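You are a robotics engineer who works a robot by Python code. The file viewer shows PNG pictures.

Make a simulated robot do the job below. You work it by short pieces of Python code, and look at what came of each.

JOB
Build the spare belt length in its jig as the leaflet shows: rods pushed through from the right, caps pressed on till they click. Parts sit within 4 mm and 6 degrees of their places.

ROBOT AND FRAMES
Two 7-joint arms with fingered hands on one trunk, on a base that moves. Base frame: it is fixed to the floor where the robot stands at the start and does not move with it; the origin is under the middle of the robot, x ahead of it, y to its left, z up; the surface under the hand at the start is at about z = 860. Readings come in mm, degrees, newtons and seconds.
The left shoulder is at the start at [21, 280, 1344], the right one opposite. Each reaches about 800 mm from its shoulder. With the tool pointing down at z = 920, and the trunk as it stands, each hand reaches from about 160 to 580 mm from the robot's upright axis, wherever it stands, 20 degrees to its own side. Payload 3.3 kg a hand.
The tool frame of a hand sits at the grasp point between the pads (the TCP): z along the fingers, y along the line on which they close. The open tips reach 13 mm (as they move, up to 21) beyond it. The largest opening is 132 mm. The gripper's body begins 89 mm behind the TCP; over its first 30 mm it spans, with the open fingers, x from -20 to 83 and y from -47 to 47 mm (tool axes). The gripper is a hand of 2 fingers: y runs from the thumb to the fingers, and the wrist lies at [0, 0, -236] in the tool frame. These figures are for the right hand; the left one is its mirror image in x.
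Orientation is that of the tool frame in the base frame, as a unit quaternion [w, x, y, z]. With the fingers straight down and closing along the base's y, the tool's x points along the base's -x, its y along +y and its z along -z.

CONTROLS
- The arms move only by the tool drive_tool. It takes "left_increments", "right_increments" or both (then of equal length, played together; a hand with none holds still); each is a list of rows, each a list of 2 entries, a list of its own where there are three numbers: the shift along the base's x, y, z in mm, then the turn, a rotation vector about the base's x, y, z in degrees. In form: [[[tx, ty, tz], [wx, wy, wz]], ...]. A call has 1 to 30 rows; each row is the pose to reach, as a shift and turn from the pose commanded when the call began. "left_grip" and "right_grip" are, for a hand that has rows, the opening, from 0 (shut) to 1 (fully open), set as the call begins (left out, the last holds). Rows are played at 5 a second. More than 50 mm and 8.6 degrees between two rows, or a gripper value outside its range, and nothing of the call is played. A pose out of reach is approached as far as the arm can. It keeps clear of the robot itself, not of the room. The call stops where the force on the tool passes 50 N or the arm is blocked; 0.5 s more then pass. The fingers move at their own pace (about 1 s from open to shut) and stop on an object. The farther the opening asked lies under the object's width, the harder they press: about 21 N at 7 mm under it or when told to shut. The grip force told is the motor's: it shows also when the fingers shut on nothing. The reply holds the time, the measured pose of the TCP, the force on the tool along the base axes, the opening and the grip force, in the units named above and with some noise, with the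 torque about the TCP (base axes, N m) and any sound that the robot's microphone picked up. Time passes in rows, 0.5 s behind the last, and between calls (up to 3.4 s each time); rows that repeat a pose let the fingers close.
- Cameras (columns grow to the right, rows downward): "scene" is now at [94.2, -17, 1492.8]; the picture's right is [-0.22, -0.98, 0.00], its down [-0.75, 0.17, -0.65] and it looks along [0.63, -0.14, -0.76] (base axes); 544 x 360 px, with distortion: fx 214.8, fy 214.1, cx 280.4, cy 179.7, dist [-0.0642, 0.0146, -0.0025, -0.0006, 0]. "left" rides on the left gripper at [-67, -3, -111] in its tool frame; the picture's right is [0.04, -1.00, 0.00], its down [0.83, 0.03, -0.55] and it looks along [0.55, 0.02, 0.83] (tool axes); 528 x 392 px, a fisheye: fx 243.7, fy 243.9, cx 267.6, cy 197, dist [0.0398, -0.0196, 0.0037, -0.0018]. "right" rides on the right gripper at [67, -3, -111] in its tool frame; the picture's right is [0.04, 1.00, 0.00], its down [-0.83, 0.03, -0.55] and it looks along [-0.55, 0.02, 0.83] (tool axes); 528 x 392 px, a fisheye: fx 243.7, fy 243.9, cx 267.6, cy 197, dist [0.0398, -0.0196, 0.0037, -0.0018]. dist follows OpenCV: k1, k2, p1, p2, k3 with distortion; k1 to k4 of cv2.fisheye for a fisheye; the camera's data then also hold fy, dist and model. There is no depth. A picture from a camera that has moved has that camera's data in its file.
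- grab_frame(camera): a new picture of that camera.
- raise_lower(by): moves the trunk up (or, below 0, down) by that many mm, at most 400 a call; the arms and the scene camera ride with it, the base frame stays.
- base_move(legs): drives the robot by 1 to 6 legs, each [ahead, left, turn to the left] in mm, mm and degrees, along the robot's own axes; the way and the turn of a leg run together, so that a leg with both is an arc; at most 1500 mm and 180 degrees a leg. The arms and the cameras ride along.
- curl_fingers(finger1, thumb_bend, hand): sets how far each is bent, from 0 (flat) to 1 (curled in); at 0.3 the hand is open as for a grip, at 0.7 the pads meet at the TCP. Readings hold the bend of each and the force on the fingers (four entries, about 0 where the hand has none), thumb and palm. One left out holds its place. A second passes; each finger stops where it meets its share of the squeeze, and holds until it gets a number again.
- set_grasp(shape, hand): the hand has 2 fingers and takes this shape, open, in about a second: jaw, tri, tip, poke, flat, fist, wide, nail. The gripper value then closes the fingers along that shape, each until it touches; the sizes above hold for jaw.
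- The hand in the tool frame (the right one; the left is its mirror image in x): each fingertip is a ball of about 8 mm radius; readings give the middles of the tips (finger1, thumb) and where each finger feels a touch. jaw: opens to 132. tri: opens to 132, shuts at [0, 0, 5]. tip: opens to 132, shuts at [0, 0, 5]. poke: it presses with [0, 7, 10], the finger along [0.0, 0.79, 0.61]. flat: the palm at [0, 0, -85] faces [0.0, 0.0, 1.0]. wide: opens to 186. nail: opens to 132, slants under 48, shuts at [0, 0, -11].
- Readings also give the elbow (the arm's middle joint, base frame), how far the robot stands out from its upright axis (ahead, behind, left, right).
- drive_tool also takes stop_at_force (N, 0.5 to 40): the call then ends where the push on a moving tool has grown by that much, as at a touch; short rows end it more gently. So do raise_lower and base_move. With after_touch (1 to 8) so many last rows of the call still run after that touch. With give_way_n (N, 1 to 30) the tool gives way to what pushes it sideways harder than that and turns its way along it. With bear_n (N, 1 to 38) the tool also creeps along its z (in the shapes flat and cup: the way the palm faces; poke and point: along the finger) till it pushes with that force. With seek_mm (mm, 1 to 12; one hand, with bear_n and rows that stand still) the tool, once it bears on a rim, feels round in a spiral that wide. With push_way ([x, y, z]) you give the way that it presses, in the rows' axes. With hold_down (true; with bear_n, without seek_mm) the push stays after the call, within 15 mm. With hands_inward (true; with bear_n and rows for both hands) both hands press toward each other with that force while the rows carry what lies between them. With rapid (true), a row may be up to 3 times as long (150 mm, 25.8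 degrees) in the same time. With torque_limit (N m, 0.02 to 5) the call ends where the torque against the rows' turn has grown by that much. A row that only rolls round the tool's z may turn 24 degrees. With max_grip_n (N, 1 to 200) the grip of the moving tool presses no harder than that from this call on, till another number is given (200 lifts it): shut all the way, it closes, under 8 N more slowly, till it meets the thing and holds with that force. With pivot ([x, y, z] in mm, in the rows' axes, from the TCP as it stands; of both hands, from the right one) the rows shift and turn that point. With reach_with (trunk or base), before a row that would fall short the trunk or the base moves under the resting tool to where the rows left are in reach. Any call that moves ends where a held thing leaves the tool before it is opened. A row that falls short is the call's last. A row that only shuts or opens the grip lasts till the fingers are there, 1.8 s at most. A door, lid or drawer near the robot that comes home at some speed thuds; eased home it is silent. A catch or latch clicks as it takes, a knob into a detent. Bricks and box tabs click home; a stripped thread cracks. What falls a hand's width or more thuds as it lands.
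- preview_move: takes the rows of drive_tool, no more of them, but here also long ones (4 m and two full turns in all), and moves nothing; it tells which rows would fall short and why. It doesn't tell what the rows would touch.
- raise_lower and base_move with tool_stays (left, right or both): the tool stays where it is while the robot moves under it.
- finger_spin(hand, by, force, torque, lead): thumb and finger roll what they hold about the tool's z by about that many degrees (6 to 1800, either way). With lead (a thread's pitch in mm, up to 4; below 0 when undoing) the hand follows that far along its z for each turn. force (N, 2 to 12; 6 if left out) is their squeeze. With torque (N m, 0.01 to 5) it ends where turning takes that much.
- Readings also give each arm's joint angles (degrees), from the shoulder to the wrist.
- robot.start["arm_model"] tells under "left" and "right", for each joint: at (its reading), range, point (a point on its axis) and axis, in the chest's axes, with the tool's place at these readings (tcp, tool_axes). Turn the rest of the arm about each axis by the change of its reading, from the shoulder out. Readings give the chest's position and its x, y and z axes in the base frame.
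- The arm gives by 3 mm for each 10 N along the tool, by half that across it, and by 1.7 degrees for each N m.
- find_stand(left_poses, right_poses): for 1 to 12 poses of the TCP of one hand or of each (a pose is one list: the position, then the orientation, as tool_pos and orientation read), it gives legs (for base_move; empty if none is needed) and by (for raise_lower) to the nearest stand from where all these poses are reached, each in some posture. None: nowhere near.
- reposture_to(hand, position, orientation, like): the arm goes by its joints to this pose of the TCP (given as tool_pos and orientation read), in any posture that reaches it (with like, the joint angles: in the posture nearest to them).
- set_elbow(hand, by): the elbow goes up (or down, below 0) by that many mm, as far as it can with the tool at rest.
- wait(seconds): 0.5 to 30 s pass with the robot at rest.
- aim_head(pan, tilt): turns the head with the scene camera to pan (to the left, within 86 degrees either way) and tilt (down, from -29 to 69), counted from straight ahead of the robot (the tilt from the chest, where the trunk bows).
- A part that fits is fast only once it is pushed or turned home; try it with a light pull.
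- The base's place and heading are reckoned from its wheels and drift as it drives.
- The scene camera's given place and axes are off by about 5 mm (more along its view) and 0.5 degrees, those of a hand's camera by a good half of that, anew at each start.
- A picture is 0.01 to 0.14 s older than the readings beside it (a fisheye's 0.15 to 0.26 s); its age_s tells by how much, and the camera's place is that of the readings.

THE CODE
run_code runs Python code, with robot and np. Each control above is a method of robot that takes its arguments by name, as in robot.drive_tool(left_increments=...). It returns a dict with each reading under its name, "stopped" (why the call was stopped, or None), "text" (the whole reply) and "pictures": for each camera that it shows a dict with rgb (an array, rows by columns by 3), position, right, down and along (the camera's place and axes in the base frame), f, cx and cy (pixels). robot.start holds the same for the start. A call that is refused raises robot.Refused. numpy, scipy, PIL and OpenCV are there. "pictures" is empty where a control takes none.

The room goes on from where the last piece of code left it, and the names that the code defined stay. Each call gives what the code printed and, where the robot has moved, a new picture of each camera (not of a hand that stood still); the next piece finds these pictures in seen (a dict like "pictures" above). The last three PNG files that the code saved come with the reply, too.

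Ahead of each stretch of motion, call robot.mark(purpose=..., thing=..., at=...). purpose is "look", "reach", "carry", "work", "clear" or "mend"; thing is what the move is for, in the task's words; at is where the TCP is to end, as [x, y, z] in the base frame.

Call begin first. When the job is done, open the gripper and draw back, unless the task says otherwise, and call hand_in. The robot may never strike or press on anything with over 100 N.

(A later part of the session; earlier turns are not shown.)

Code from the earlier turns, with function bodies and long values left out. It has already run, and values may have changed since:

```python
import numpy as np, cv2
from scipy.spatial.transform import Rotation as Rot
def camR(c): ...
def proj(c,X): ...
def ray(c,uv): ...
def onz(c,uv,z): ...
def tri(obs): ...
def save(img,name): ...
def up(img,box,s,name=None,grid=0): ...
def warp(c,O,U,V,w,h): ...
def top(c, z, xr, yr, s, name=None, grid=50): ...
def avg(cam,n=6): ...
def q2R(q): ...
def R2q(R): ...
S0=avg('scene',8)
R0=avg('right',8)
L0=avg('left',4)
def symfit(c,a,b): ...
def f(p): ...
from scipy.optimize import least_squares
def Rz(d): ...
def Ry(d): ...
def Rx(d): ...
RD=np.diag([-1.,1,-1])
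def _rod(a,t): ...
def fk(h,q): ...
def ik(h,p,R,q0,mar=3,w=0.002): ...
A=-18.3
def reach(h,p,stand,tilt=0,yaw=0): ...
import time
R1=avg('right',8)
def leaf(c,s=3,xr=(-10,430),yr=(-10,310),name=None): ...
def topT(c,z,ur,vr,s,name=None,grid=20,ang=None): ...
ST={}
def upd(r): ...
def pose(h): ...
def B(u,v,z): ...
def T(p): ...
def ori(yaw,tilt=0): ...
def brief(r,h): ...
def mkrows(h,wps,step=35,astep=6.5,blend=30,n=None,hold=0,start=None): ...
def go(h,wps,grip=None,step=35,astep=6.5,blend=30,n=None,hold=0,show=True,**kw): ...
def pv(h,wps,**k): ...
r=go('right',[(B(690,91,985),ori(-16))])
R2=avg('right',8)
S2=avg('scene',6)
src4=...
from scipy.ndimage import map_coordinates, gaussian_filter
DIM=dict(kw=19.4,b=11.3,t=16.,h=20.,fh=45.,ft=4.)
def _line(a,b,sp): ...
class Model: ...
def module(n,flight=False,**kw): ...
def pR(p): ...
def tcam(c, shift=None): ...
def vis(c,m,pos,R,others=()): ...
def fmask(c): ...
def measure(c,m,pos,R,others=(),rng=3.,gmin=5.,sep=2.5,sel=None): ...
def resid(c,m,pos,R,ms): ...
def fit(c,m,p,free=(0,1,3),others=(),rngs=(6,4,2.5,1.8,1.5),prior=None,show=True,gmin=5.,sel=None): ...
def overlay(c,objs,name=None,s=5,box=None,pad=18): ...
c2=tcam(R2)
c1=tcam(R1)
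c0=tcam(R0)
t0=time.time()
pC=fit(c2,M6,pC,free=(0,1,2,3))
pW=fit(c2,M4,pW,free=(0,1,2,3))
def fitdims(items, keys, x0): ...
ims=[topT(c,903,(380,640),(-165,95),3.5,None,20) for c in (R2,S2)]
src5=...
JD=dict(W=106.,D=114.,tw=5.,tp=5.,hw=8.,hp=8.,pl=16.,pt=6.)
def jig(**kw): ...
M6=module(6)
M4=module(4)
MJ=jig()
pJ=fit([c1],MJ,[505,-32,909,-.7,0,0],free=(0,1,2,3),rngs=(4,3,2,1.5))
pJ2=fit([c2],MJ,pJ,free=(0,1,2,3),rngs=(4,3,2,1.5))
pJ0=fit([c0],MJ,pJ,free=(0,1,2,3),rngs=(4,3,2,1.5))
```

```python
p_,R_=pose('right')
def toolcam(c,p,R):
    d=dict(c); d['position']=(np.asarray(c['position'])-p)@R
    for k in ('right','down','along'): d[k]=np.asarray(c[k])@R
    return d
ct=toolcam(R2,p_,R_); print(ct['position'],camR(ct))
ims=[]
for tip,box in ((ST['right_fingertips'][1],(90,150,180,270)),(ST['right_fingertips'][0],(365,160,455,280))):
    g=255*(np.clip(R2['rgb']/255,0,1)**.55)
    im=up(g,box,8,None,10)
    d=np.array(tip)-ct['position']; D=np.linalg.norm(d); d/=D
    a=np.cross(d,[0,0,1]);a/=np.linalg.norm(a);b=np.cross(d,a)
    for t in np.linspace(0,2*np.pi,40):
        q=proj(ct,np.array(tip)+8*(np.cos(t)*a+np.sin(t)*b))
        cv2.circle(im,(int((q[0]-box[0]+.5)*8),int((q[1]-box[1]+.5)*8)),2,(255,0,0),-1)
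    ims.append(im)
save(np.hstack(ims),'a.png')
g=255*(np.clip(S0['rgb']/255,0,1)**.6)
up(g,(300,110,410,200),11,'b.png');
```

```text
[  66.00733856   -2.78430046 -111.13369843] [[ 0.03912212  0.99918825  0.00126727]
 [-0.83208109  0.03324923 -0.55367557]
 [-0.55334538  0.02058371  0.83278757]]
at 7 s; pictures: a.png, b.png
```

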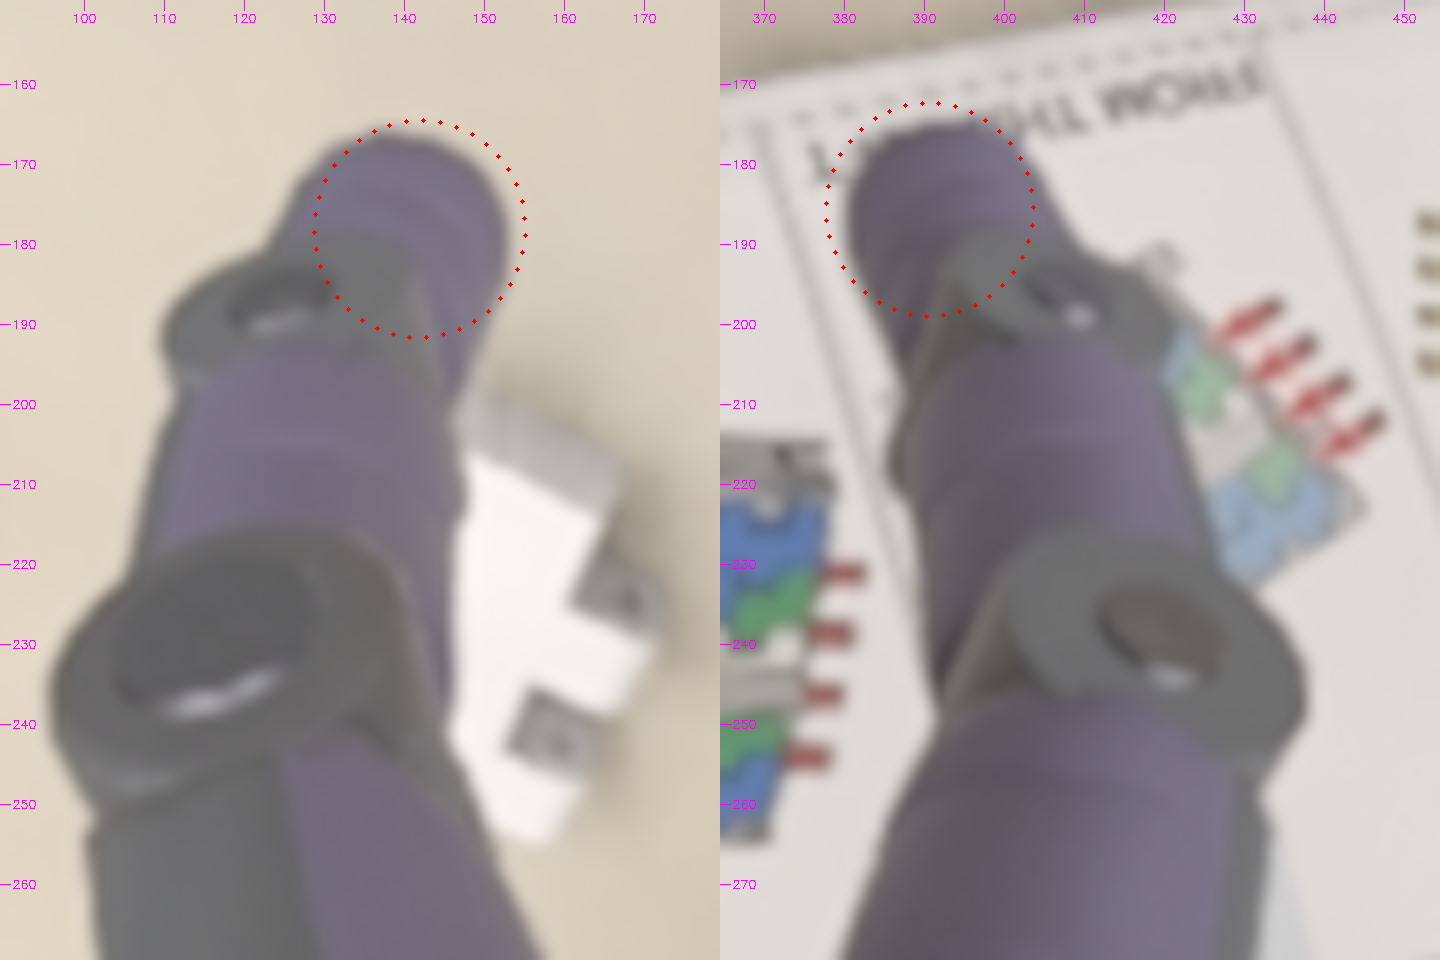

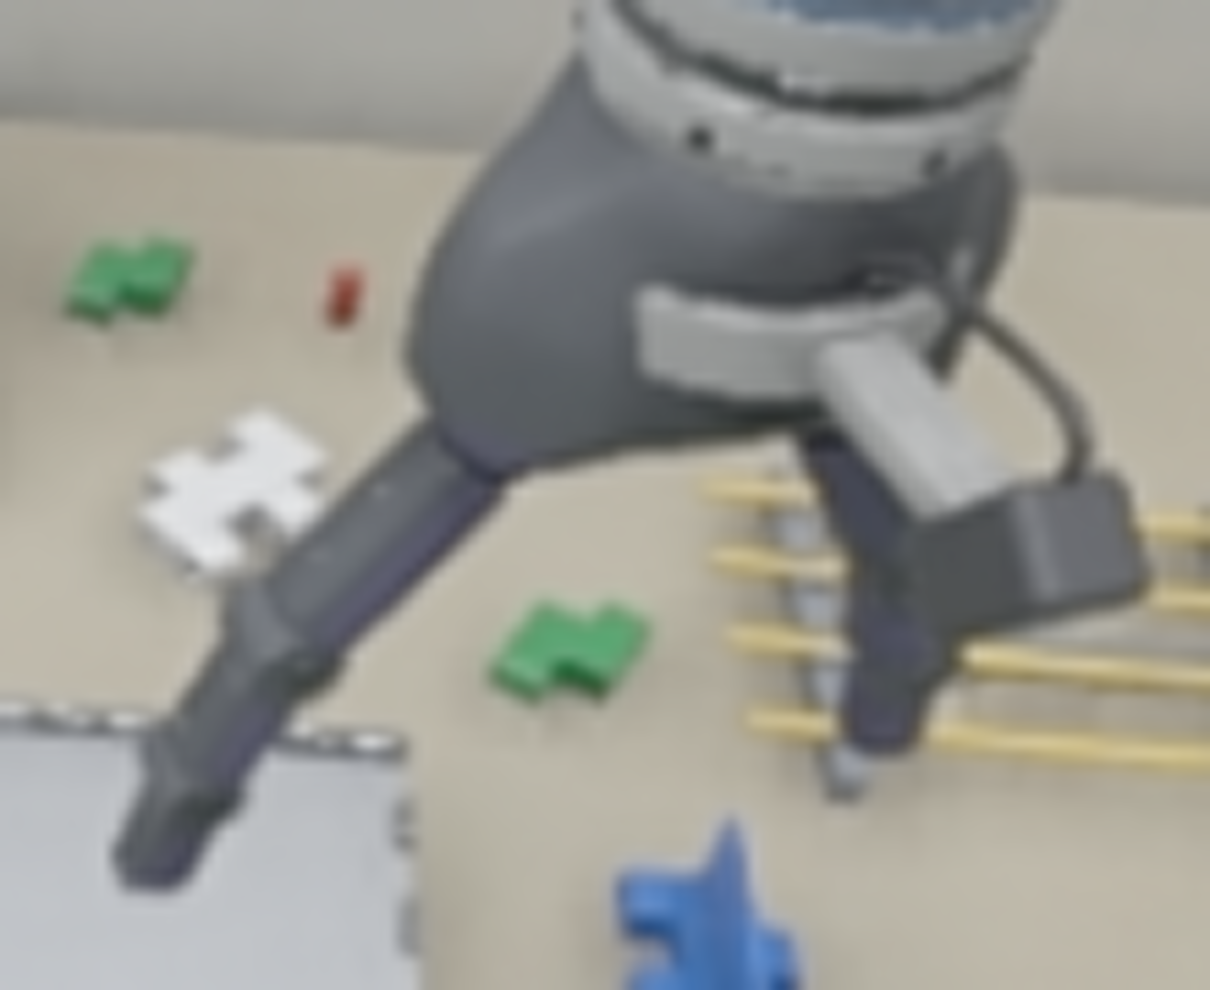

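```python
MOUNT={'right':[], 'left':[]}
def notem(r):
    for h in ('left','right'):
        if h in r['pictures']:
            c=r['pictures'][h]; p=np.array(r[h+'_tool_pos']); R=q2R(r[h+'_orientation'])
            MOUNT[h].append(np.r_[(np.array(c['position'])-p)@R,(camR(c)@R).ravel()])
notem(robot.start); notem(r)
r=go('right',[(B(697,91.8,908),ori(-21.45))],grip=0.71); notem(r)
print(np.array(MOUNT['right']).round(4))
R3=avg('right',6); c3=tcam(R3)
pW3=fit(c3,M4,pW,free=(0,1,2,3)); pC3=fit(c3,M6,pC,free=(0,1,2,3))
overlay(c3,[(M4,pW3)],'a.png',pad=50);
```

```text
right uvz [696.5  91.6 906.1] ypr [-21.6  -0.1  -0.1] F [-0.8  0.2 -0.1] M [ 0.02 -0.03  0.01] w 88.2 gf 0.0 tips [[0.0, 46.8, 5.3], [-1.1, -51.9, 3.6]] q [96.1, 11.0, -121.2, 66.3, -63.9, 16.4, 97.7]
stopped: None ['clock: 7.8', "right joints allow a turn about the tool's z of: [90.0, -280.0]"]
[[  66.4      -3.7778 -111.1078    0.0402    0.9992    0.0014   -0.8323    0.0342   -0.5532   -0.5528    0.021     0.833 ]]
fit [697.1   94.45 862.27 -21.31   0.     0.  ] n 153 med|r| 0.16 in 0.8
fit [677.69 234.46 861.37   2.48   0.     0.  ] n 254 med|r| 0.21 in 0.83
at 8 s; pictures: scene, right, a.png
```

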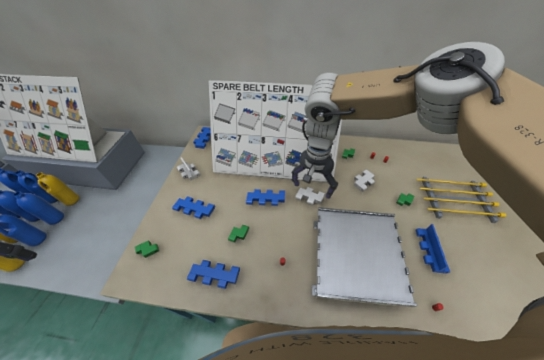

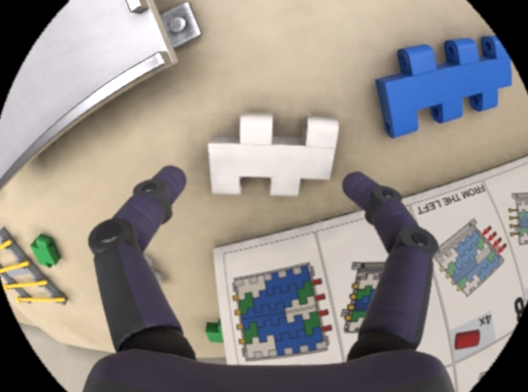

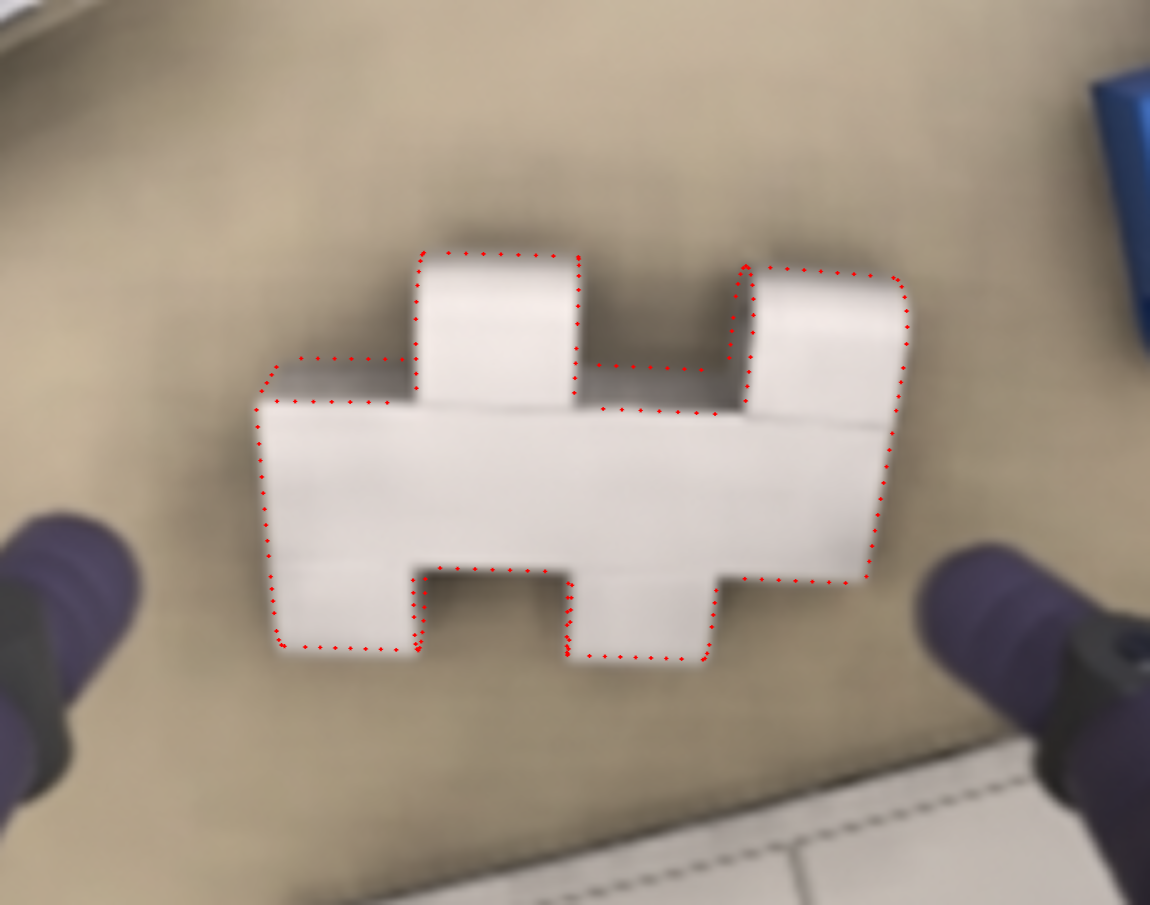

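```python
def campose(c): return np.r_[T(c['position']).round(2),T(c['along']).round(4)]
print(campose(R3))
for i in range(3):
    g=robot.grab_frame(camera='right'); c=g['pictures']['right']; print(campose(c),c['age_s'],list(g.keys()))
r=upd(robot.wait(seconds=0.5)); brief(r,'right')
R4=avg('right',6); c4=tcam(R4); print(campose(R4))
pW4=fit(c4,M4,pW3,free=(0,1,2,3)); pC4=fit(c4,M6,pC3,free=(0,1,2,3))
p_,R_=pose('right'); ct=toolcam(R4,p_,R_); print(ct['position'],camR(ct))
print(r['chest position'],r['chest axes'],r['robot x, y, heading'])
```

```text
[ 634.22    114.18   1017.27      0.5249   -0.1839   -0.831 ]
[ 634.21    114.21   1017.3       0.5252   -0.1838   -0.8309] 0.216 ['stopped', 'text', 'taken', 'pictures']
[ 634.21    114.21   1017.3       0.5252   -0.1838   -0.8309] 0.216 ['stopped', 'text', 'taken', 'pictures']
[ 634.21    114.21   1017.3       0.5252   -0.1838   -0.8309] 0.216 ['stopped', 'text', 'taken', 'pictures']
right uvz [696.5  91.7 906.5] ypr [-21.6  -0.1  -0.1] F [-0.1  0.2 -0.2] M [-0.01 -0.03  0.  ] w 91.9 gf 0.1 tips [[0.4, 55.2, 5.4], [-0.2, -55.8, 4.7]] q [96.2, 11.0, -121.2, 66.4, -63.9, 16.3, 97.7]
stopped: None ['clock: 8.4']
[ 634.24    114.12   1017.5       0.5254   -0.1834   -0.8308]
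fit [697.03  94.1  862.49 -21.37   0.     0.  ] n 157 med|r| 0.17 in 0.78
fit [677.63 234.15 861.56   2.43   0.     0.  ] n 255 med|r| 0.19 in 0.82
[  65.85662553   -2.22699556 -111.16652088] [[ 0.04228854  0.99905787 -0.00030537]
 [-0.83149302  0.03504479 -0.55441367]
 [-0.55386699  0.02364557  0.83219417]]
[222.7, 67.5, 1273.3] [[0.9999, 0.0034, -0.014], [-0.0034, 1.0, -0.0006], [0.014, 0.0006, 0.9999]] [215.3, 67.5, 0.2]
at 8 s; pictures: scene, right
```

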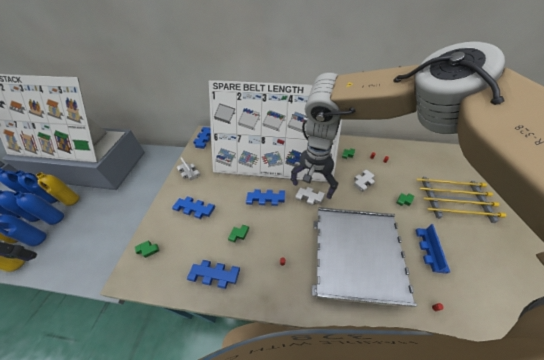

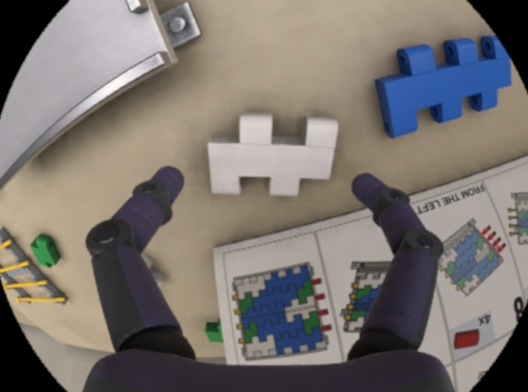

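```python
a=robot.grab_frame(camera='right')['pictures']['right']['rgb'].astype(float);b=robot.grab_frame(camera='right')['pictures']['right']['rgb'].astype(float)
print('frame diff',np.abs(a-b).mean())
src6=r'''
CR={'right':np.array([[0.0402,0.9992,0.0006],[-0.8323,0.0336,-0.5533],[-0.5529,0.0217,0.833]])}
CR['right']=Rot.from_matrix(CR['right']).as_matrix()
CR['left']=CR['right']*np.array([-1,1,1])*np.array([[-1],[1],[1]])
CP={'right':np.array([66.5,-3.,-111.1]),'left':np.array([-66.5,-3.,-111.1])}
def incam(c,h):
    d={k:v for k,v in c.items()}; d['position']=CP[h].copy(); d['right'],d['down'],d['along']=CR[h]; return d
def tipfit(c,h,tips,name=None,angs=np.arange(-100,61,8.),rad=8.):
    ct=incam(c,h); im=gaussian_filter(np.asarray(c['rgb'],np.float32).mean(2),.5)
    off=np.zeros(3); r_=rad
    for it,rg in enumerate((6,3,2)):
        obs=[]
        for tip in tips:
            X=np.array(tip)+off; q0=proj(ct,X); D=np.linalg.norm(X-ct['position']); rp=r_/D*ct['f']
            sg=1 if q0[0]<ct['cx'] else -1
            for t in np.radians(angs):
                d=np.array([sg*np.cos(t),np.sin(t)]); s=np.arange(rp-rg,rp+rg,.2)
                pr=map_coordinates(im,[q0[1]+s*d[1],q0[0]+s*d[0]],order=3); g=np.gradient(pr); j=g.argmax()
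                if 0<j<len(s)-1: obs.append((np.array(tip),q0+s[j]*d))
        rs=ray(ct,np.array([o[1] for o in obs])); tp=np.array([o[0] for o in obs])
        f=lambda x: np.r_[np.linalg.norm(np.cross(tp+x[:3]-ct['position'],rs),axis=1)-x[3],.3*(x[3]-rad)]
        s=least_squares(f,np.r_[off,r_],loss='soft_l1',f_scale=.15); off=s.x[:3]; r_=s.x[3]
    print('tips appear shifted by',off.round(2),'radius',round(r_,2),'res',np.abs(s.fun).mean().round(2))
    if name:
        box=(100,130,430,230); I=up(c['rgb'],box,4)
        for o in obs: cv2.circle(I,(int((o[1][0]-box[0]+.5)*4),int((o[1][1]-box[1]+.5)*4)),1,(255,0,0),-1)
        save(I,name)
    return off
'''
open('lib6.py','w').write(src6); exec(src6)
print(CR['left'])
o1=tipfit(R4,'right',ST['right_fingertips'],'a.png')
o0=tipfit(R0,'right',robot.start['right_fingertips'],'b.png',angs=np.arange(-130,30,8.))
oL=tipfit(L0,'left',robot.start['left_fingertips'],'c.png',angs=np.arange(-130,30,8.))
```

```text
frame diff 9.467616213151928
[[ 0.04009702 -0.99919564 -0.00055826]
 [ 0.83229605  0.03370859 -0.55330554]
 [ 0.5528793   0.02172127  0.83297819]]
tips appear shifted by [ 0.2   0.3  -3.09] radius 8.31 res 0.15
tips appear shifted by [ 1.   0.  -3.6] radius 8.33 res 0.15
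tips appear shifted by [-1.48 -1.67 -4.14] radius 8.32 res 0.22
at 8 s; pictures: a.png, b.png, c.png
```

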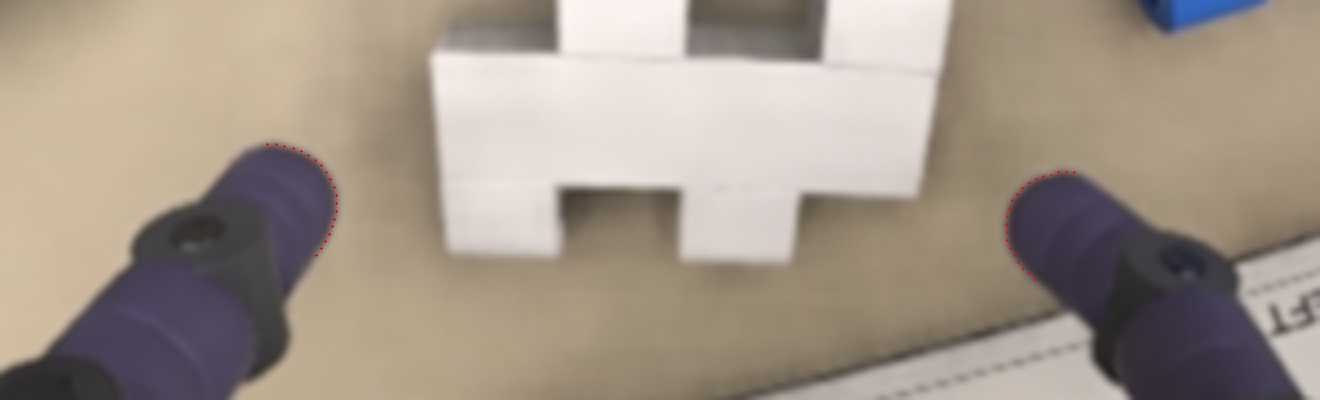

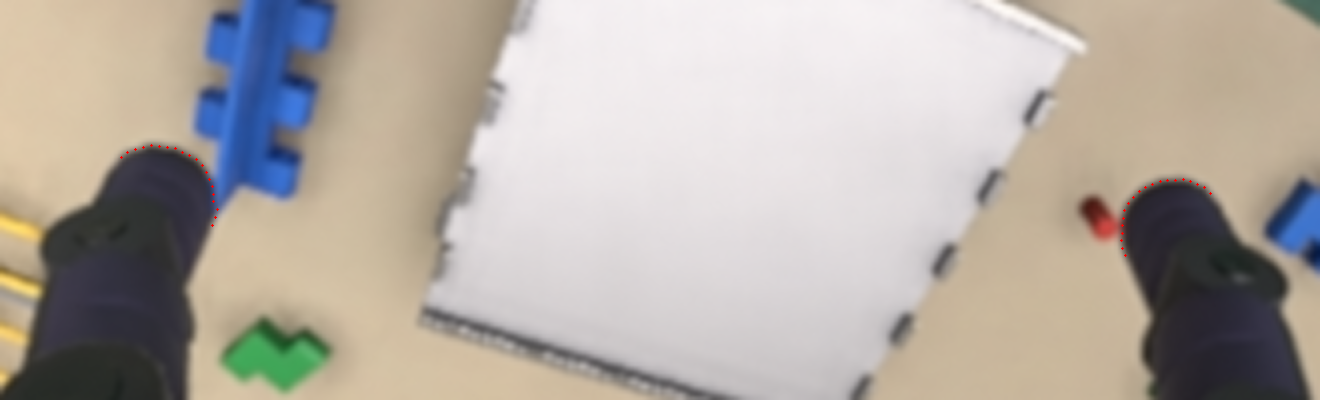

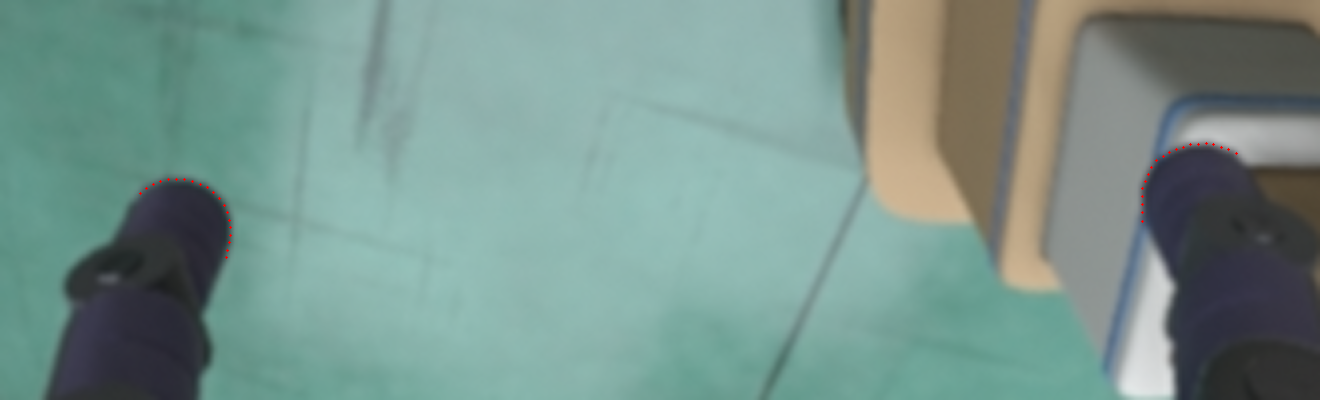

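```python
CP['right']=np.array([66.0,-3.2,-109.5]); CP['left']=np.array([-65.3,-1.4,-108.6])
src7=r'''
def cam(h,n=5):
    c=avg(h,n); p,R=pose(h)
    c['position']=T(p+R@CP[h]); M=T(CR[h]@R.T); c['right'],c['down'],c['along']=M
    c['tp']=T(p); c['tR']=Rz(-A)@R; c['hand']=h
    return c
def p6(pos,R): return np.r_[pos,Rot.from_matrix(R).as_euler('ZYX',degrees=True)]
def inhand(c,p): return (np.array(p[:3])-c['tp'])@c['tR'], c['tR'].T@pR(p)
def held(c,ih): return p6(c['tp']+c['tR']@ih[0],c['tR']@ih[1])
def tool_for(p,ih):
    R=pR(p)@ih[1].T; t=np.array(p[:3])-R@ih[0]
    return Rz(A)@t,Rz(A)@R
def jp(pJ,x,y,z=0): 
    q=np.array(pJ,float); q[:3]=q[:3]+pR(pJ)@np.array([x,y,z],float); return q
def here(h,du=0,dv=0,dz=0): return pose(h)[0]+B(du,dv,dz)
'''
open('lib7.py','w').write(src7); exec(src7)
c=cam('right'); pW=fit(c,M4,pW4,free=(0,1,2,3))
robot.mark(purpose='reach',thing='white belt module',at=list(B(pW[0],pW[1],pW[2]+17)))
r=go('right',[(B(pW[0],pW[1],pW[2]+17),ori(pW[3]))],step=15,hold=1)
c=cam('right'); pW=fit(c,M4,pW,free=(0,1,2,3)); print(inhand(c,pW)[0].round(2))
overlay(c,[(M4,pW)],'a.png',pad=50);
```

```text
fit [696.28  93.05 860.74 -21.48   0.     0.  ] n 157 med|r| 0.18 in 0.78
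right uvz [696.8  94.8 876.7] ypr [-21.5   0.3   0. ] F [-0.5 -1.  -0.7] M [ 0.05  0.02 -0.03] w 92.0 gf 0.1 tips [[0.4, 55.2, 5.4], [-0.2, -55.8, 4.7]] q [92.1, 9.6, -122.1, 62.4, -61.5, 15.5, 96.3]
stopped: None ['clock: 9.4', "right joints allow a turn about the tool's z of: [90.0, -280.0]"]
fit [697.08  95.2  858.2  -21.38   0.     0.  ] n 156 med|r| 0.2 in 0.79
[-0.21  0.49 18.5 ]
at 9 s; pictures: scene, right, a.png
```

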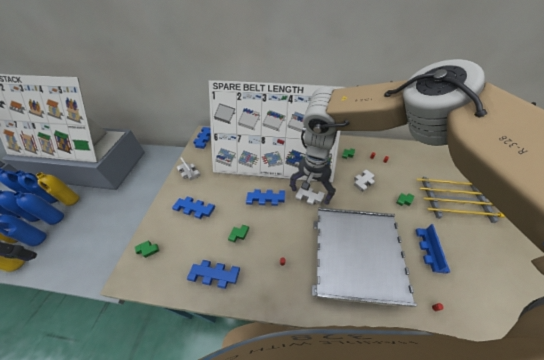

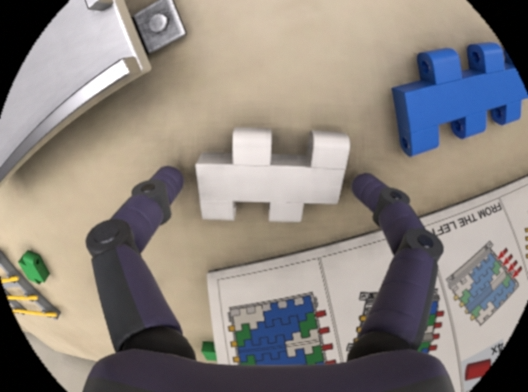

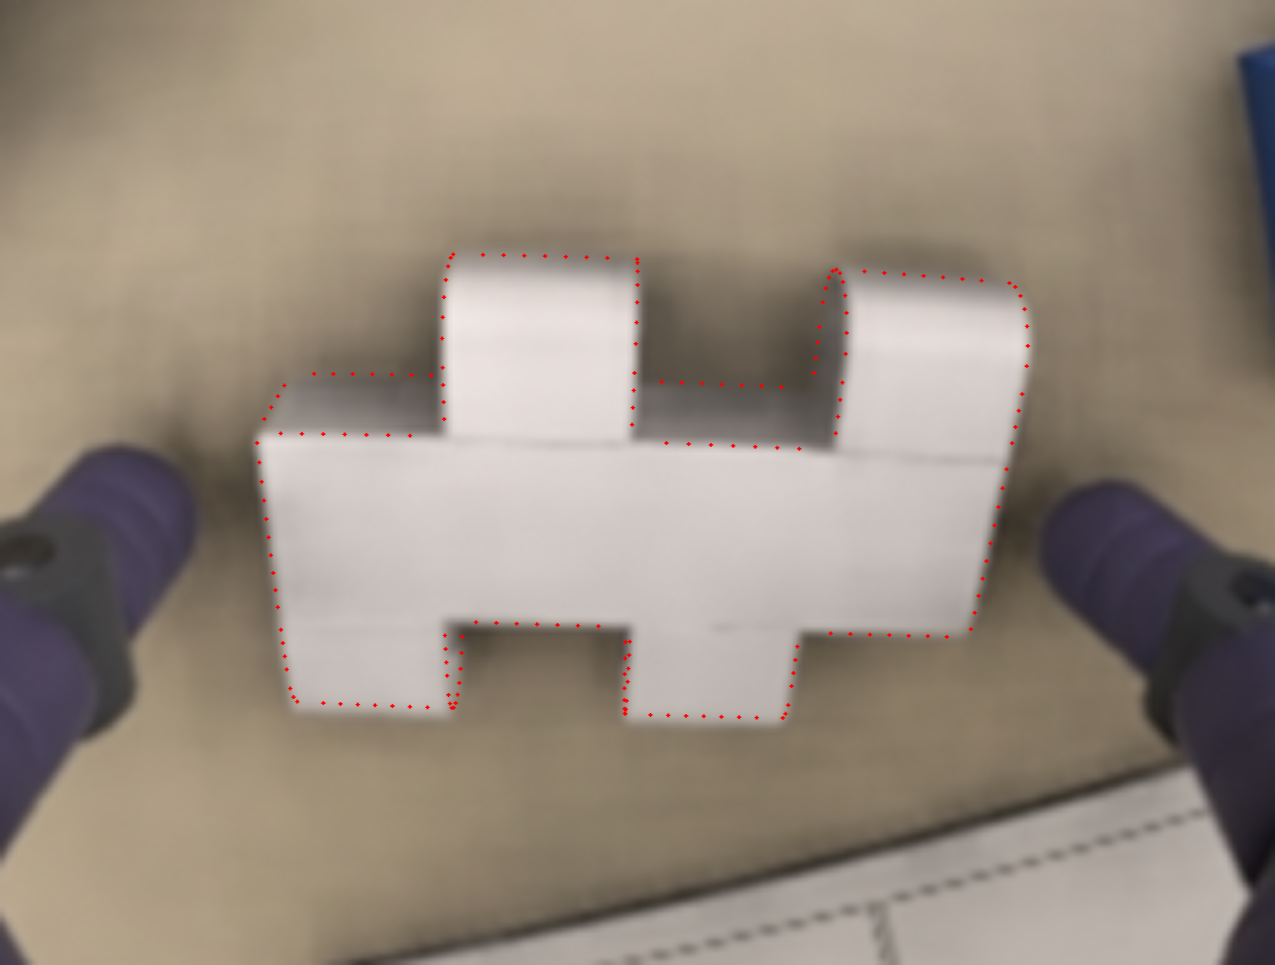

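```python
r=go('right',[(here('right',0,0,-1.5),None)],grip=0.5,n=1,hold=3)
c=cam('right'); pW=fit(c,M4,pW,free=(0,1,2,3)); ih=inhand(c,pW); print(ih[0].round(2))
robot.mark(purpose='carry',thing='white belt module',at=list(B(585,-92,930)))
r=go('right',[(here('right',-5,0,75),None)],step=25,hold=1)
c=cam('right'); pH=fit(c,M4,held(c,ih),free=(0,1,2,3,4,5)); ih=inhand(c,pH); print(ih[0].round(2))
overlay(c,[(M4,pH)],'a.png',pad=50);
```

```text
right uvz [696.9  93.  876.5] ypr [-21.5   0.3   0. ] F [-0.1 -1.2  0.7] M [-0.01 -0.    0.  ] w 71.6 gf 18.6 tips [[0.3, 41.9, 5.5], [0.5, -47.5, 4.5]] q [91.9, 9.5, -122.2, 62.0, -61.4, 15.6, 96.0]
stopped: None ['clock: 10.7', "right joints allow a turn about the tool's z of: [90.0, -280.0]"]
fit [696.95  93.   861.26 -21.21   0.     0.  ] n 85 med|r| 0.29 in 0.6
[-0.09 -0.03 15.24]
right uvz [692.   93.4 950.4] ypr [-21.5   0.2   0.2] F [ 0.3 -0.4 -0.1] M [ 0.02 -0.   -0.02] w 72.2 gf 18.6 tips [[0.3, 41.9, 5.5], [0.5, -47.5, 4.5]] q [102.3, 12.5, -119.9, 71.8, -66.9, 19.2, 100.2]
stopped: None ['clock: 12.4', "right joints allow a turn about the tool's z of: [80.0, -290.0]"]
fit [691.6   91.24 935.51 -21.1   -2.12   0.11] n 163 med|r| 0.24 in 0.75
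[-0.49 -2.19 14.88]
at 12 s; pictures: scene, right, a.png
```

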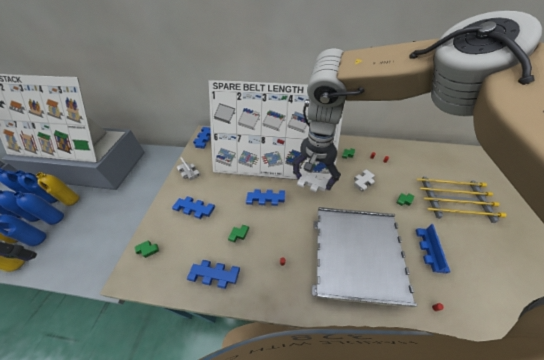

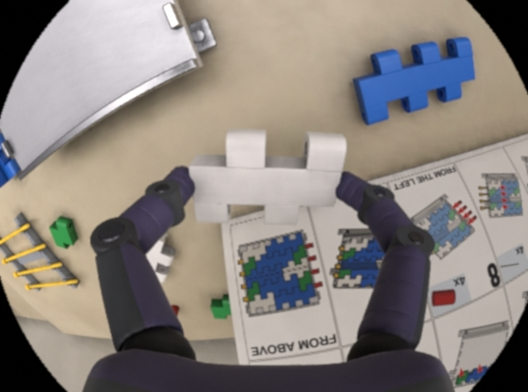

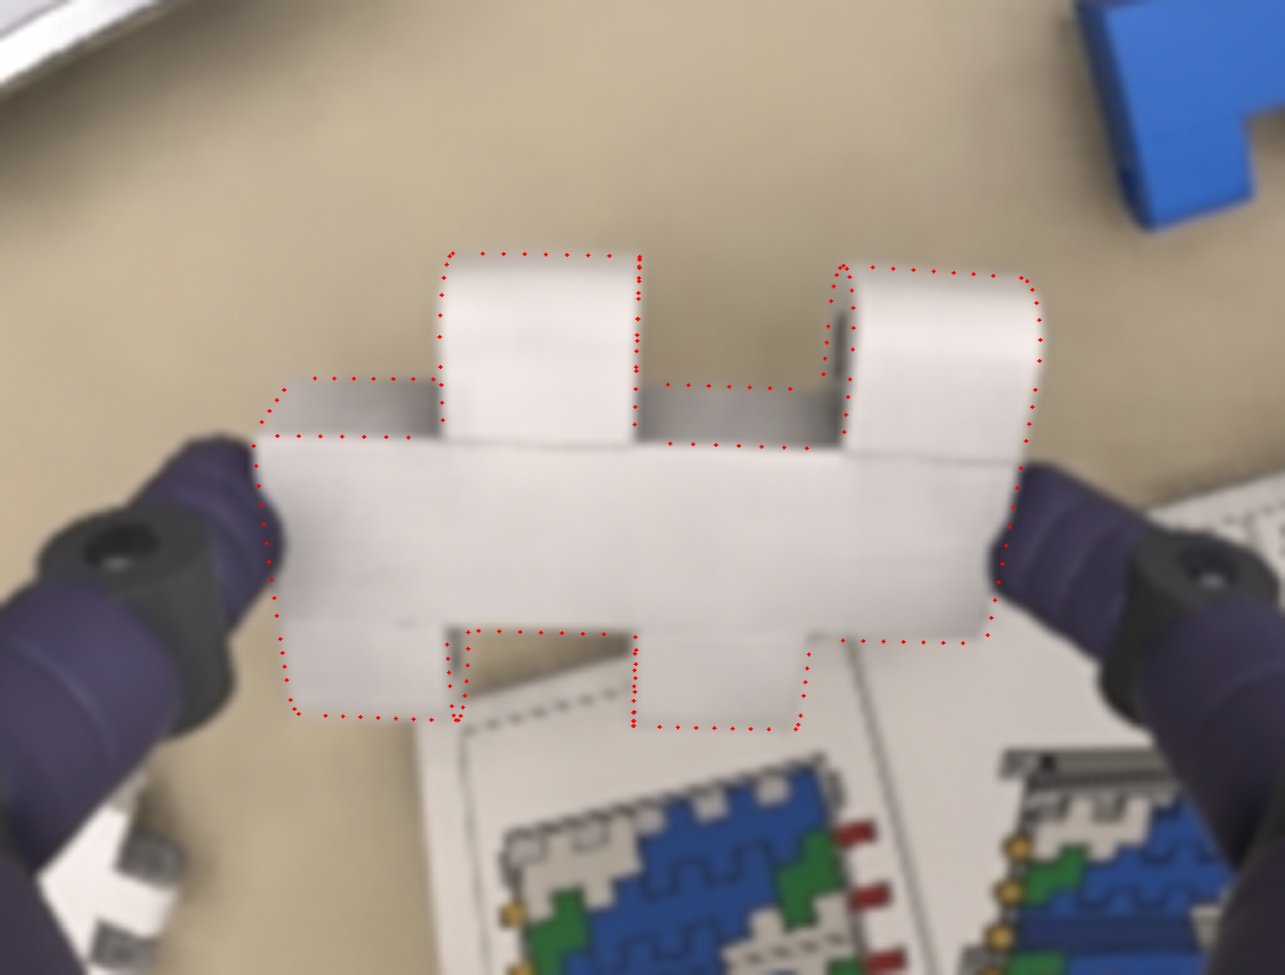

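```python
pJ=np.array([505.3,-31,911.5,-.7,0,0])
ih=(ih[0],RD.T@np.eye(3))
tp,tR=tool_for(jp(pJ,80,-60,22),ih)
r=go('right',[(here('right',-35,-50,8),ori(-14)),(tp,tR)],hold=3)
c=cam('right'); pH=fit(c,M4,held(c,ih),free=(0,1,2,3,4,5)); 
pJ=fit(c,MJ,pJ,free=(0,1,2,3),others=[(M4,pH[:3],pR(pH))],rngs=(5,3,2,1.5))
overlay(c,[(M4,pH),(MJ,pJ)],'a.png',box=(100,0,528,260));
cJ1=c
```

```text
right uvz [584.8 -88.9 949.5] ypr [-0.6  0.4  0.2] F [ 0.3  0.3 -0.6] M [ 0.   -0.01  0.04] w 72.1 gf 17.8 tips [[0.3, 41.9, 5.5], [0.5, -47.5, 4.5]] q [113.6, 51.9, -126.4, 124.8, -67.3, 1.8, 87.7]
stopped: None ['clock: 15.3', "right joints allow a turn about the tool's z of: [80.0, -260.0]"]
fit [585.02 -91.26 934.49  -0.31  -1.32  -0.6 ] n 162 med|r| 0.35 in 0.64
fit [506.86 -28.35 910.4   -0.8    0.     0.  ] n 271 med|r| 0.41 in 0.55
at 15 s; pictures: scene, right, a.png
```

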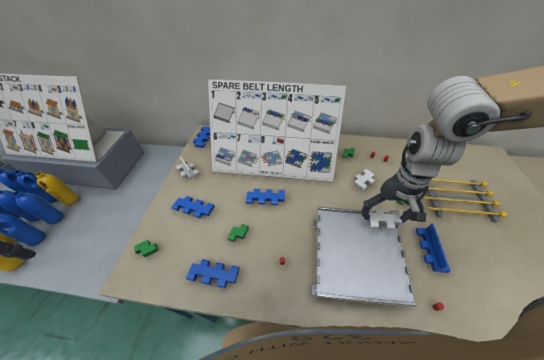

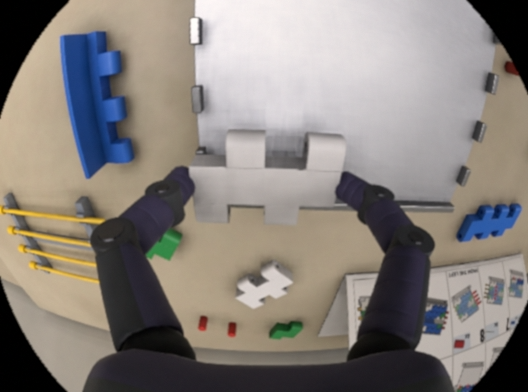

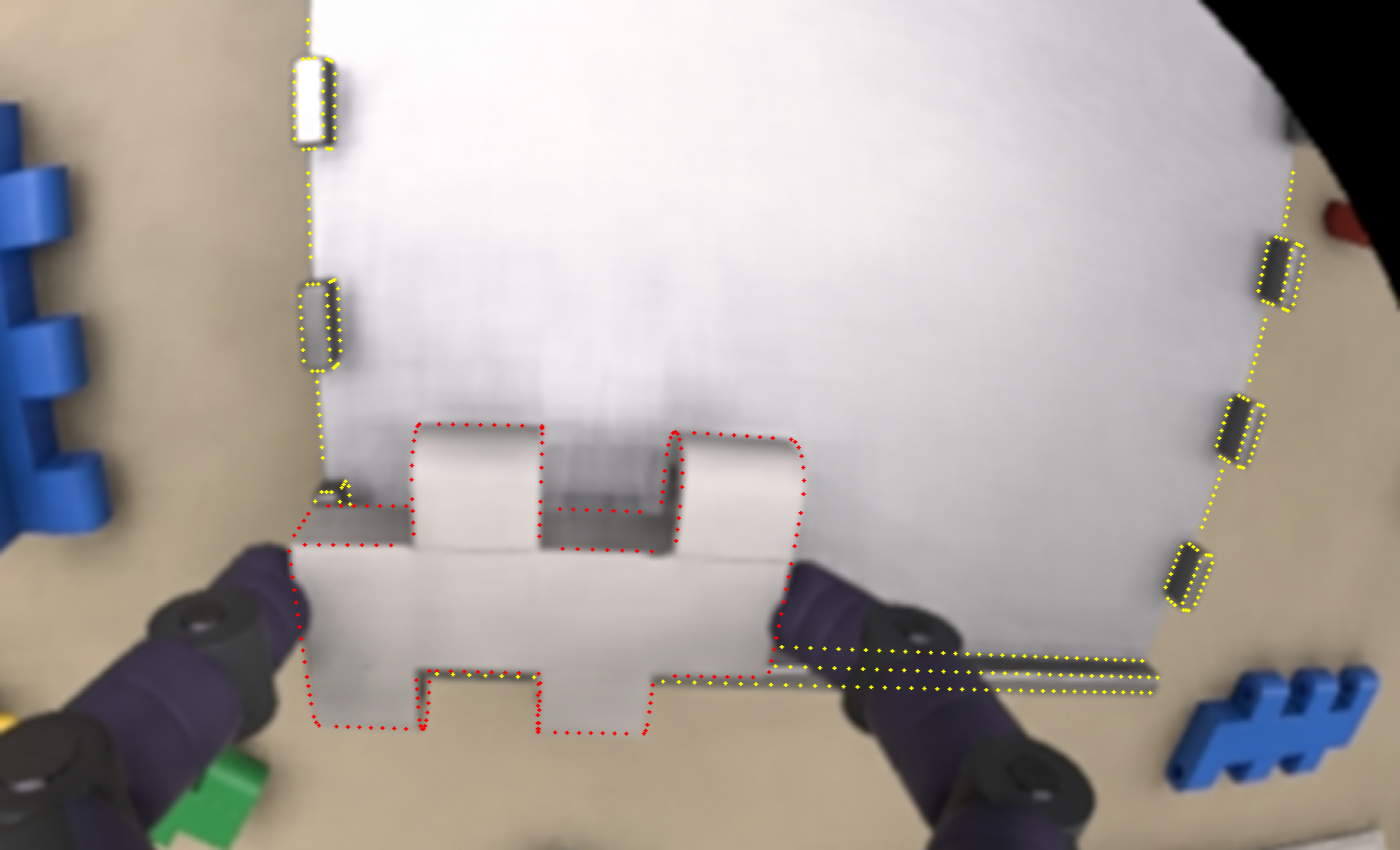

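```python
def fitd(mk,items,keys,x0,free=(0,1,2,3,4,5),its=3,rg=1.6):
    ps=[np.array(i[2],float) for i in items]; x=np.array(x0,float); free=list(free); nf=len(free); nk=len(keys)
    for it in range(its):
        ms=[measure(i[0],mk(*i[1],**dict(zip(keys,x))),p[:3],pR(p),i[3],rg) for i,p in zip(items,ps)]
        def f(z):
            out=[];cache={}
            for j,i in enumerate(items):
                q=ps[j].copy(); q[free]=z[nk+nf*j:nk+nf*j+nf]
                if i[1] not in cache: cache[i[1]]=mk(*i[1],**dict(zip(keys,z[:nk])))
                out.append(resid(i[0],cache[i[1]],q[:3],pR(q),ms[j]))
            return np.concatenate(out)
        s=least_squares(f,np.r_[x,np.concatenate([p[free] for p in ps])],loss='cauchy',f_scale=.25,max_nfev=30)
        x=s.x[:nk]
        for j in range(len(items)): ps[j][free]=s.x[nk+nf*j:nk+nf*j+nf]
    print({k:round(float(v),2) for k,v in zip(keys,x)},'med',np.median(np.abs(s.fun)).round(3))
    for p in ps: print('   ',p.round(2))
    return dict(zip(keys,x)),ps
oth=[(M4,pH[:3],pR(pH))]
pj4=fit(c4,MJ,[506,-29,913,-.7,0,0],free=(0,1,2,3))
keys=['W','D','tw','tp','hw','hp','pl']
d,ps=fitd(jig,[(cJ1,(),pJ,oth),(c1,(),[505.14,-30.92,911.03,-.79,0,0],()),(c0,(),pJ0,()),(c2,(),pJ2,()),(c4,(),pj4,())],keys,[JD[k] for k in keys],its=4,rg=2)
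MJ2=jig(**d)
overlay(cJ1,[(M4,pH),(MJ2,ps[0])],'a.png',box=(170,0,350,240),s=6);overlay(cJ1,[(M4,pH),(MJ2,ps[0])],'b.png',box=(380,50,528,230),s=6);overlay(c4,[(MJ2,ps[4])],'c.png',s=6);
```

```text
fit [506.89 -27.73 916.62  -0.98   0.     0.  ] n 93 med|r| 0.22 in 0.63
{'W': 106.73, 'D': 114.69, 'tw': 4.84, 'tp': 4.69, 'hw': 6.91, 'hp': 8.44, 'pl': 16.31} med 0.189
    [506.8  -28.01 908.06  -0.86  -0.41   0.41]
    [505.96 -30.57 908.17  -0.92   0.45  -1.  ]
    [506.89 -30.35 908.96  -0.98   0.1   -1.46]
    [504.83 -33.53 914.04  -0.75   2.75  -1.11]
    [506.21 -30.53 929.96  -0.87   5.3   -4.73]
at 15 s; pictures: a.png, b.png, c.png
```

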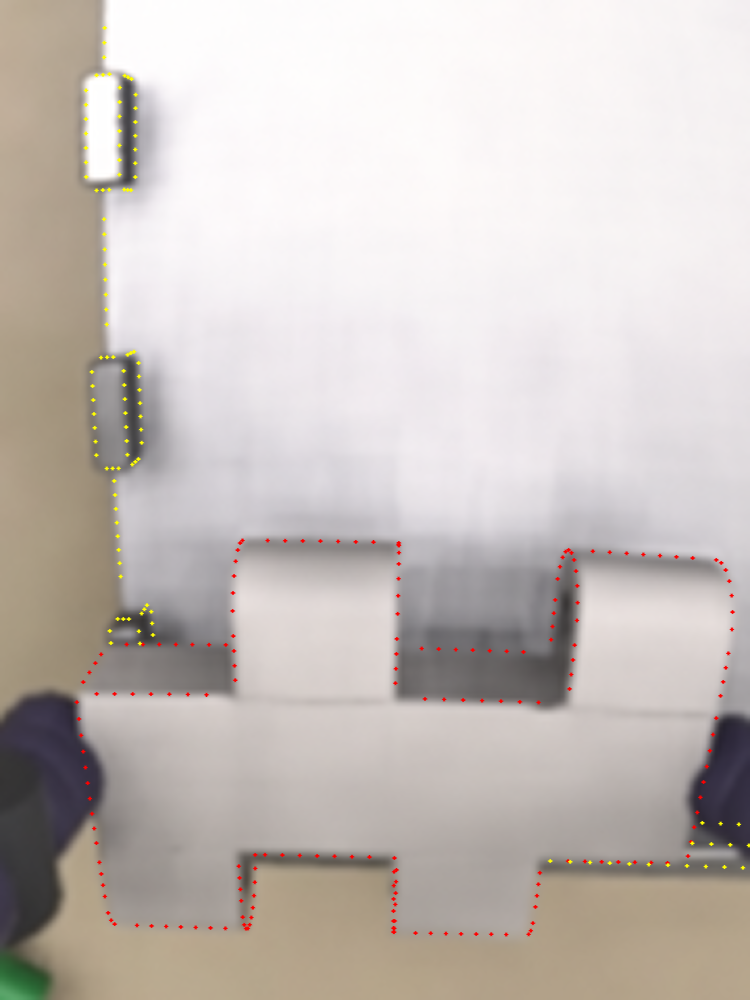

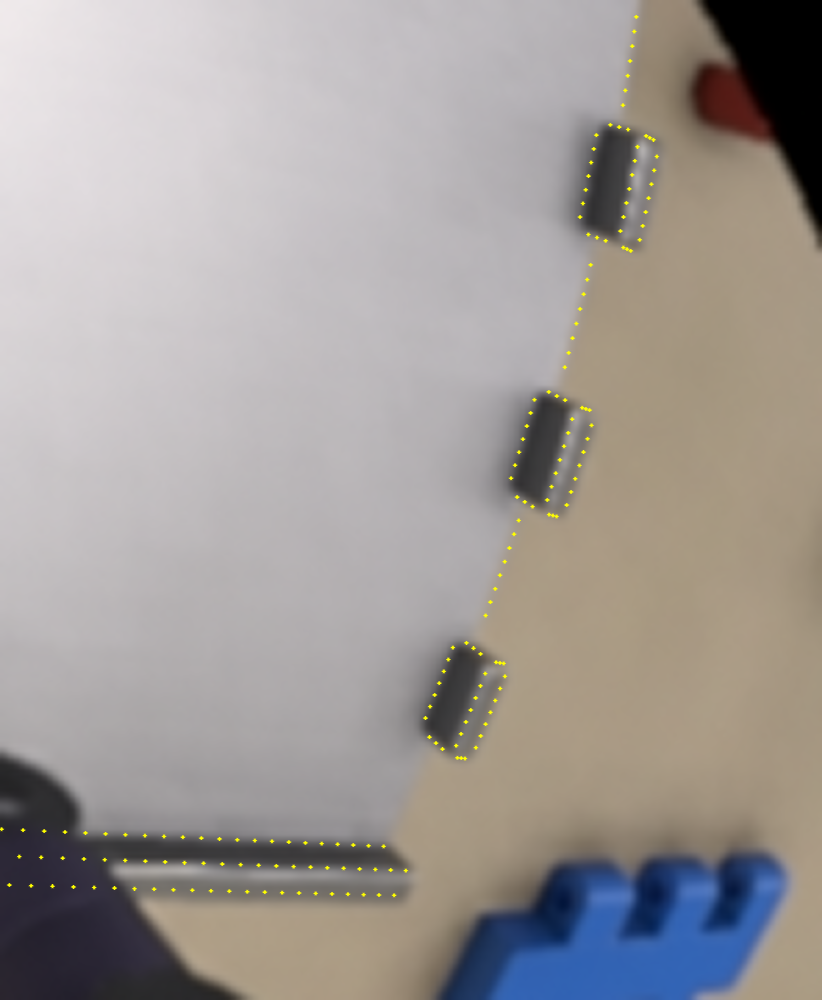

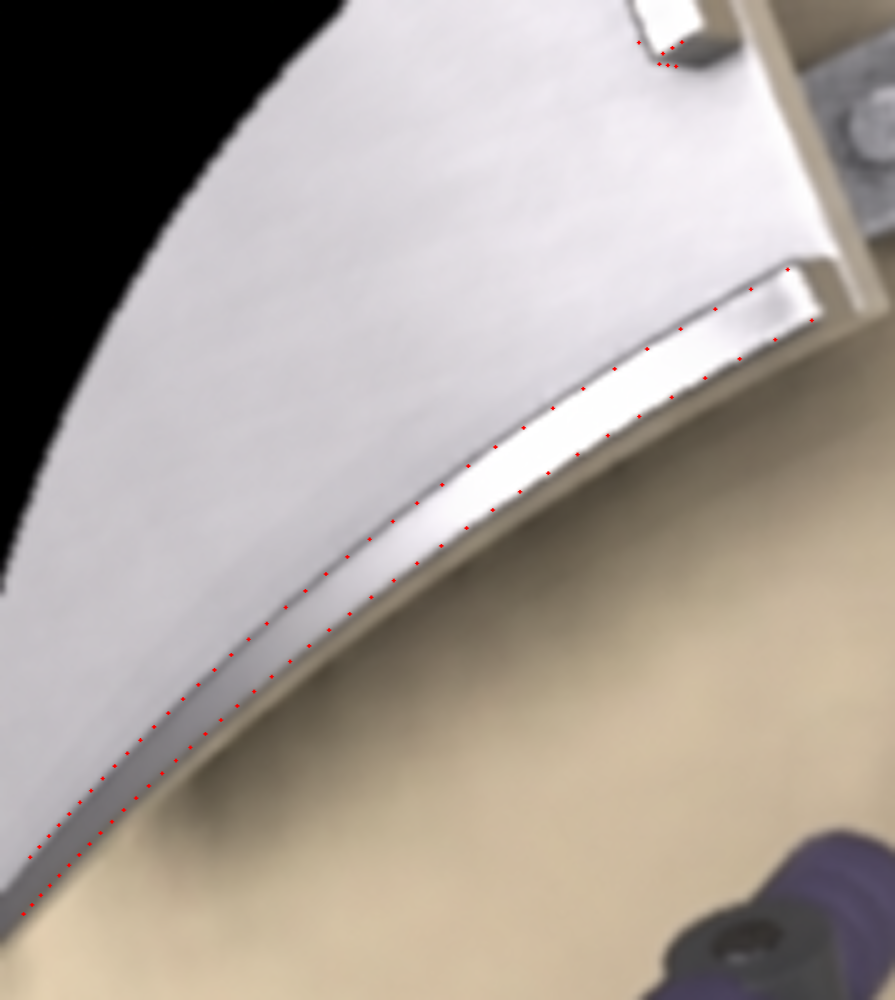

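```python
JD.update(W=106.6,D=114.6,tw=5,tp=5,hw=8,hp=8,pl=16); MJ=jig()
c=cJ1
pJ=fit(c,MJ,[506.8,-28,908.5,-.8,0,0],free=(0,1,2,3,4,5),others=oth,rngs=(2.5,2,1.5),prior=[0,0,0,0,1,1])
def rel(pJ,p): return p6((np.array(p[:3])-pJ[:3])@pR(pJ),pR(pJ).T@pR(p))
pH=fit(c,M4,[*pH[:4],0.4,0.2],free=(0,1,2,3),others=[(MJ,pJ[:3],pR(pJ))])
print('rel',rel(pJ,pH).round(2)); ih=inhand(c,pH); print(ih[0].round(2))
tp,tR=tool_for(jp(pJ,80,-60,12),ih)
r=go('right',[(tp,tR)],step=10,hold=3)
c=cam('right'); pH=fit(c,M4,held(c,ih),free=(0,1,2,3),rngs=(3,2,1.5))
pJ=fit(c,MJ,pJ,free=(0,1,2,3,4,5),others=[(M4,pH[:3],pR(pH))],rngs=(5,3,2,1.5),prior=[0,0,0,0,1,1])
print('rel',rel(pJ,pH).round(2)); 
overlay(c,[(M4,pH),(MJ,pJ)],'a.png',box=(100,0,528,260));
```

```text
fit [506.59 -28.42 908.53  -0.88  -0.21   0.71] n 267 med|r| 0.33 in 0.65
fit [584.64 -91.12 934.35  -0.23   0.4    0.2 ] n 157 med|r| 0.34 in 0.62
rel [ 79.09 -61.18  26.3    0.64   0.62  -0.51]
[ 0.02 -2.29 15.14]
right uvz [584.4 -90.2 934.8] ypr [-1.2 -0.6  0.6] F [ 0.2 -0.6  3.7] M [-0.17 -0.02  0.03] w 72.1 gf 18.4 tips [[0.3, 41.9, 5.5], [0.5, -47.5, 4.5]] q [111.0, 52.2, -126.9, 124.8, -65.7, -1.8, 88.0]
stopped: None ['clock: 16.4', "right joints allow a turn about the tool's z of: [80.0, -260.0]"]
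fit [584.72 -92.24 919.9   -0.79  -0.58   0.59] n 173 med|r| 0.33 in 0.65
fit [506.37 -29.91 909.46  -0.71  -0.24   0.08] n 282 med|r| 0.35 in 0.59
rel [ 79.15 -61.35  10.2   -0.09  -0.34   0.51]
at 16 s; pictures: scene, right, a.png
```

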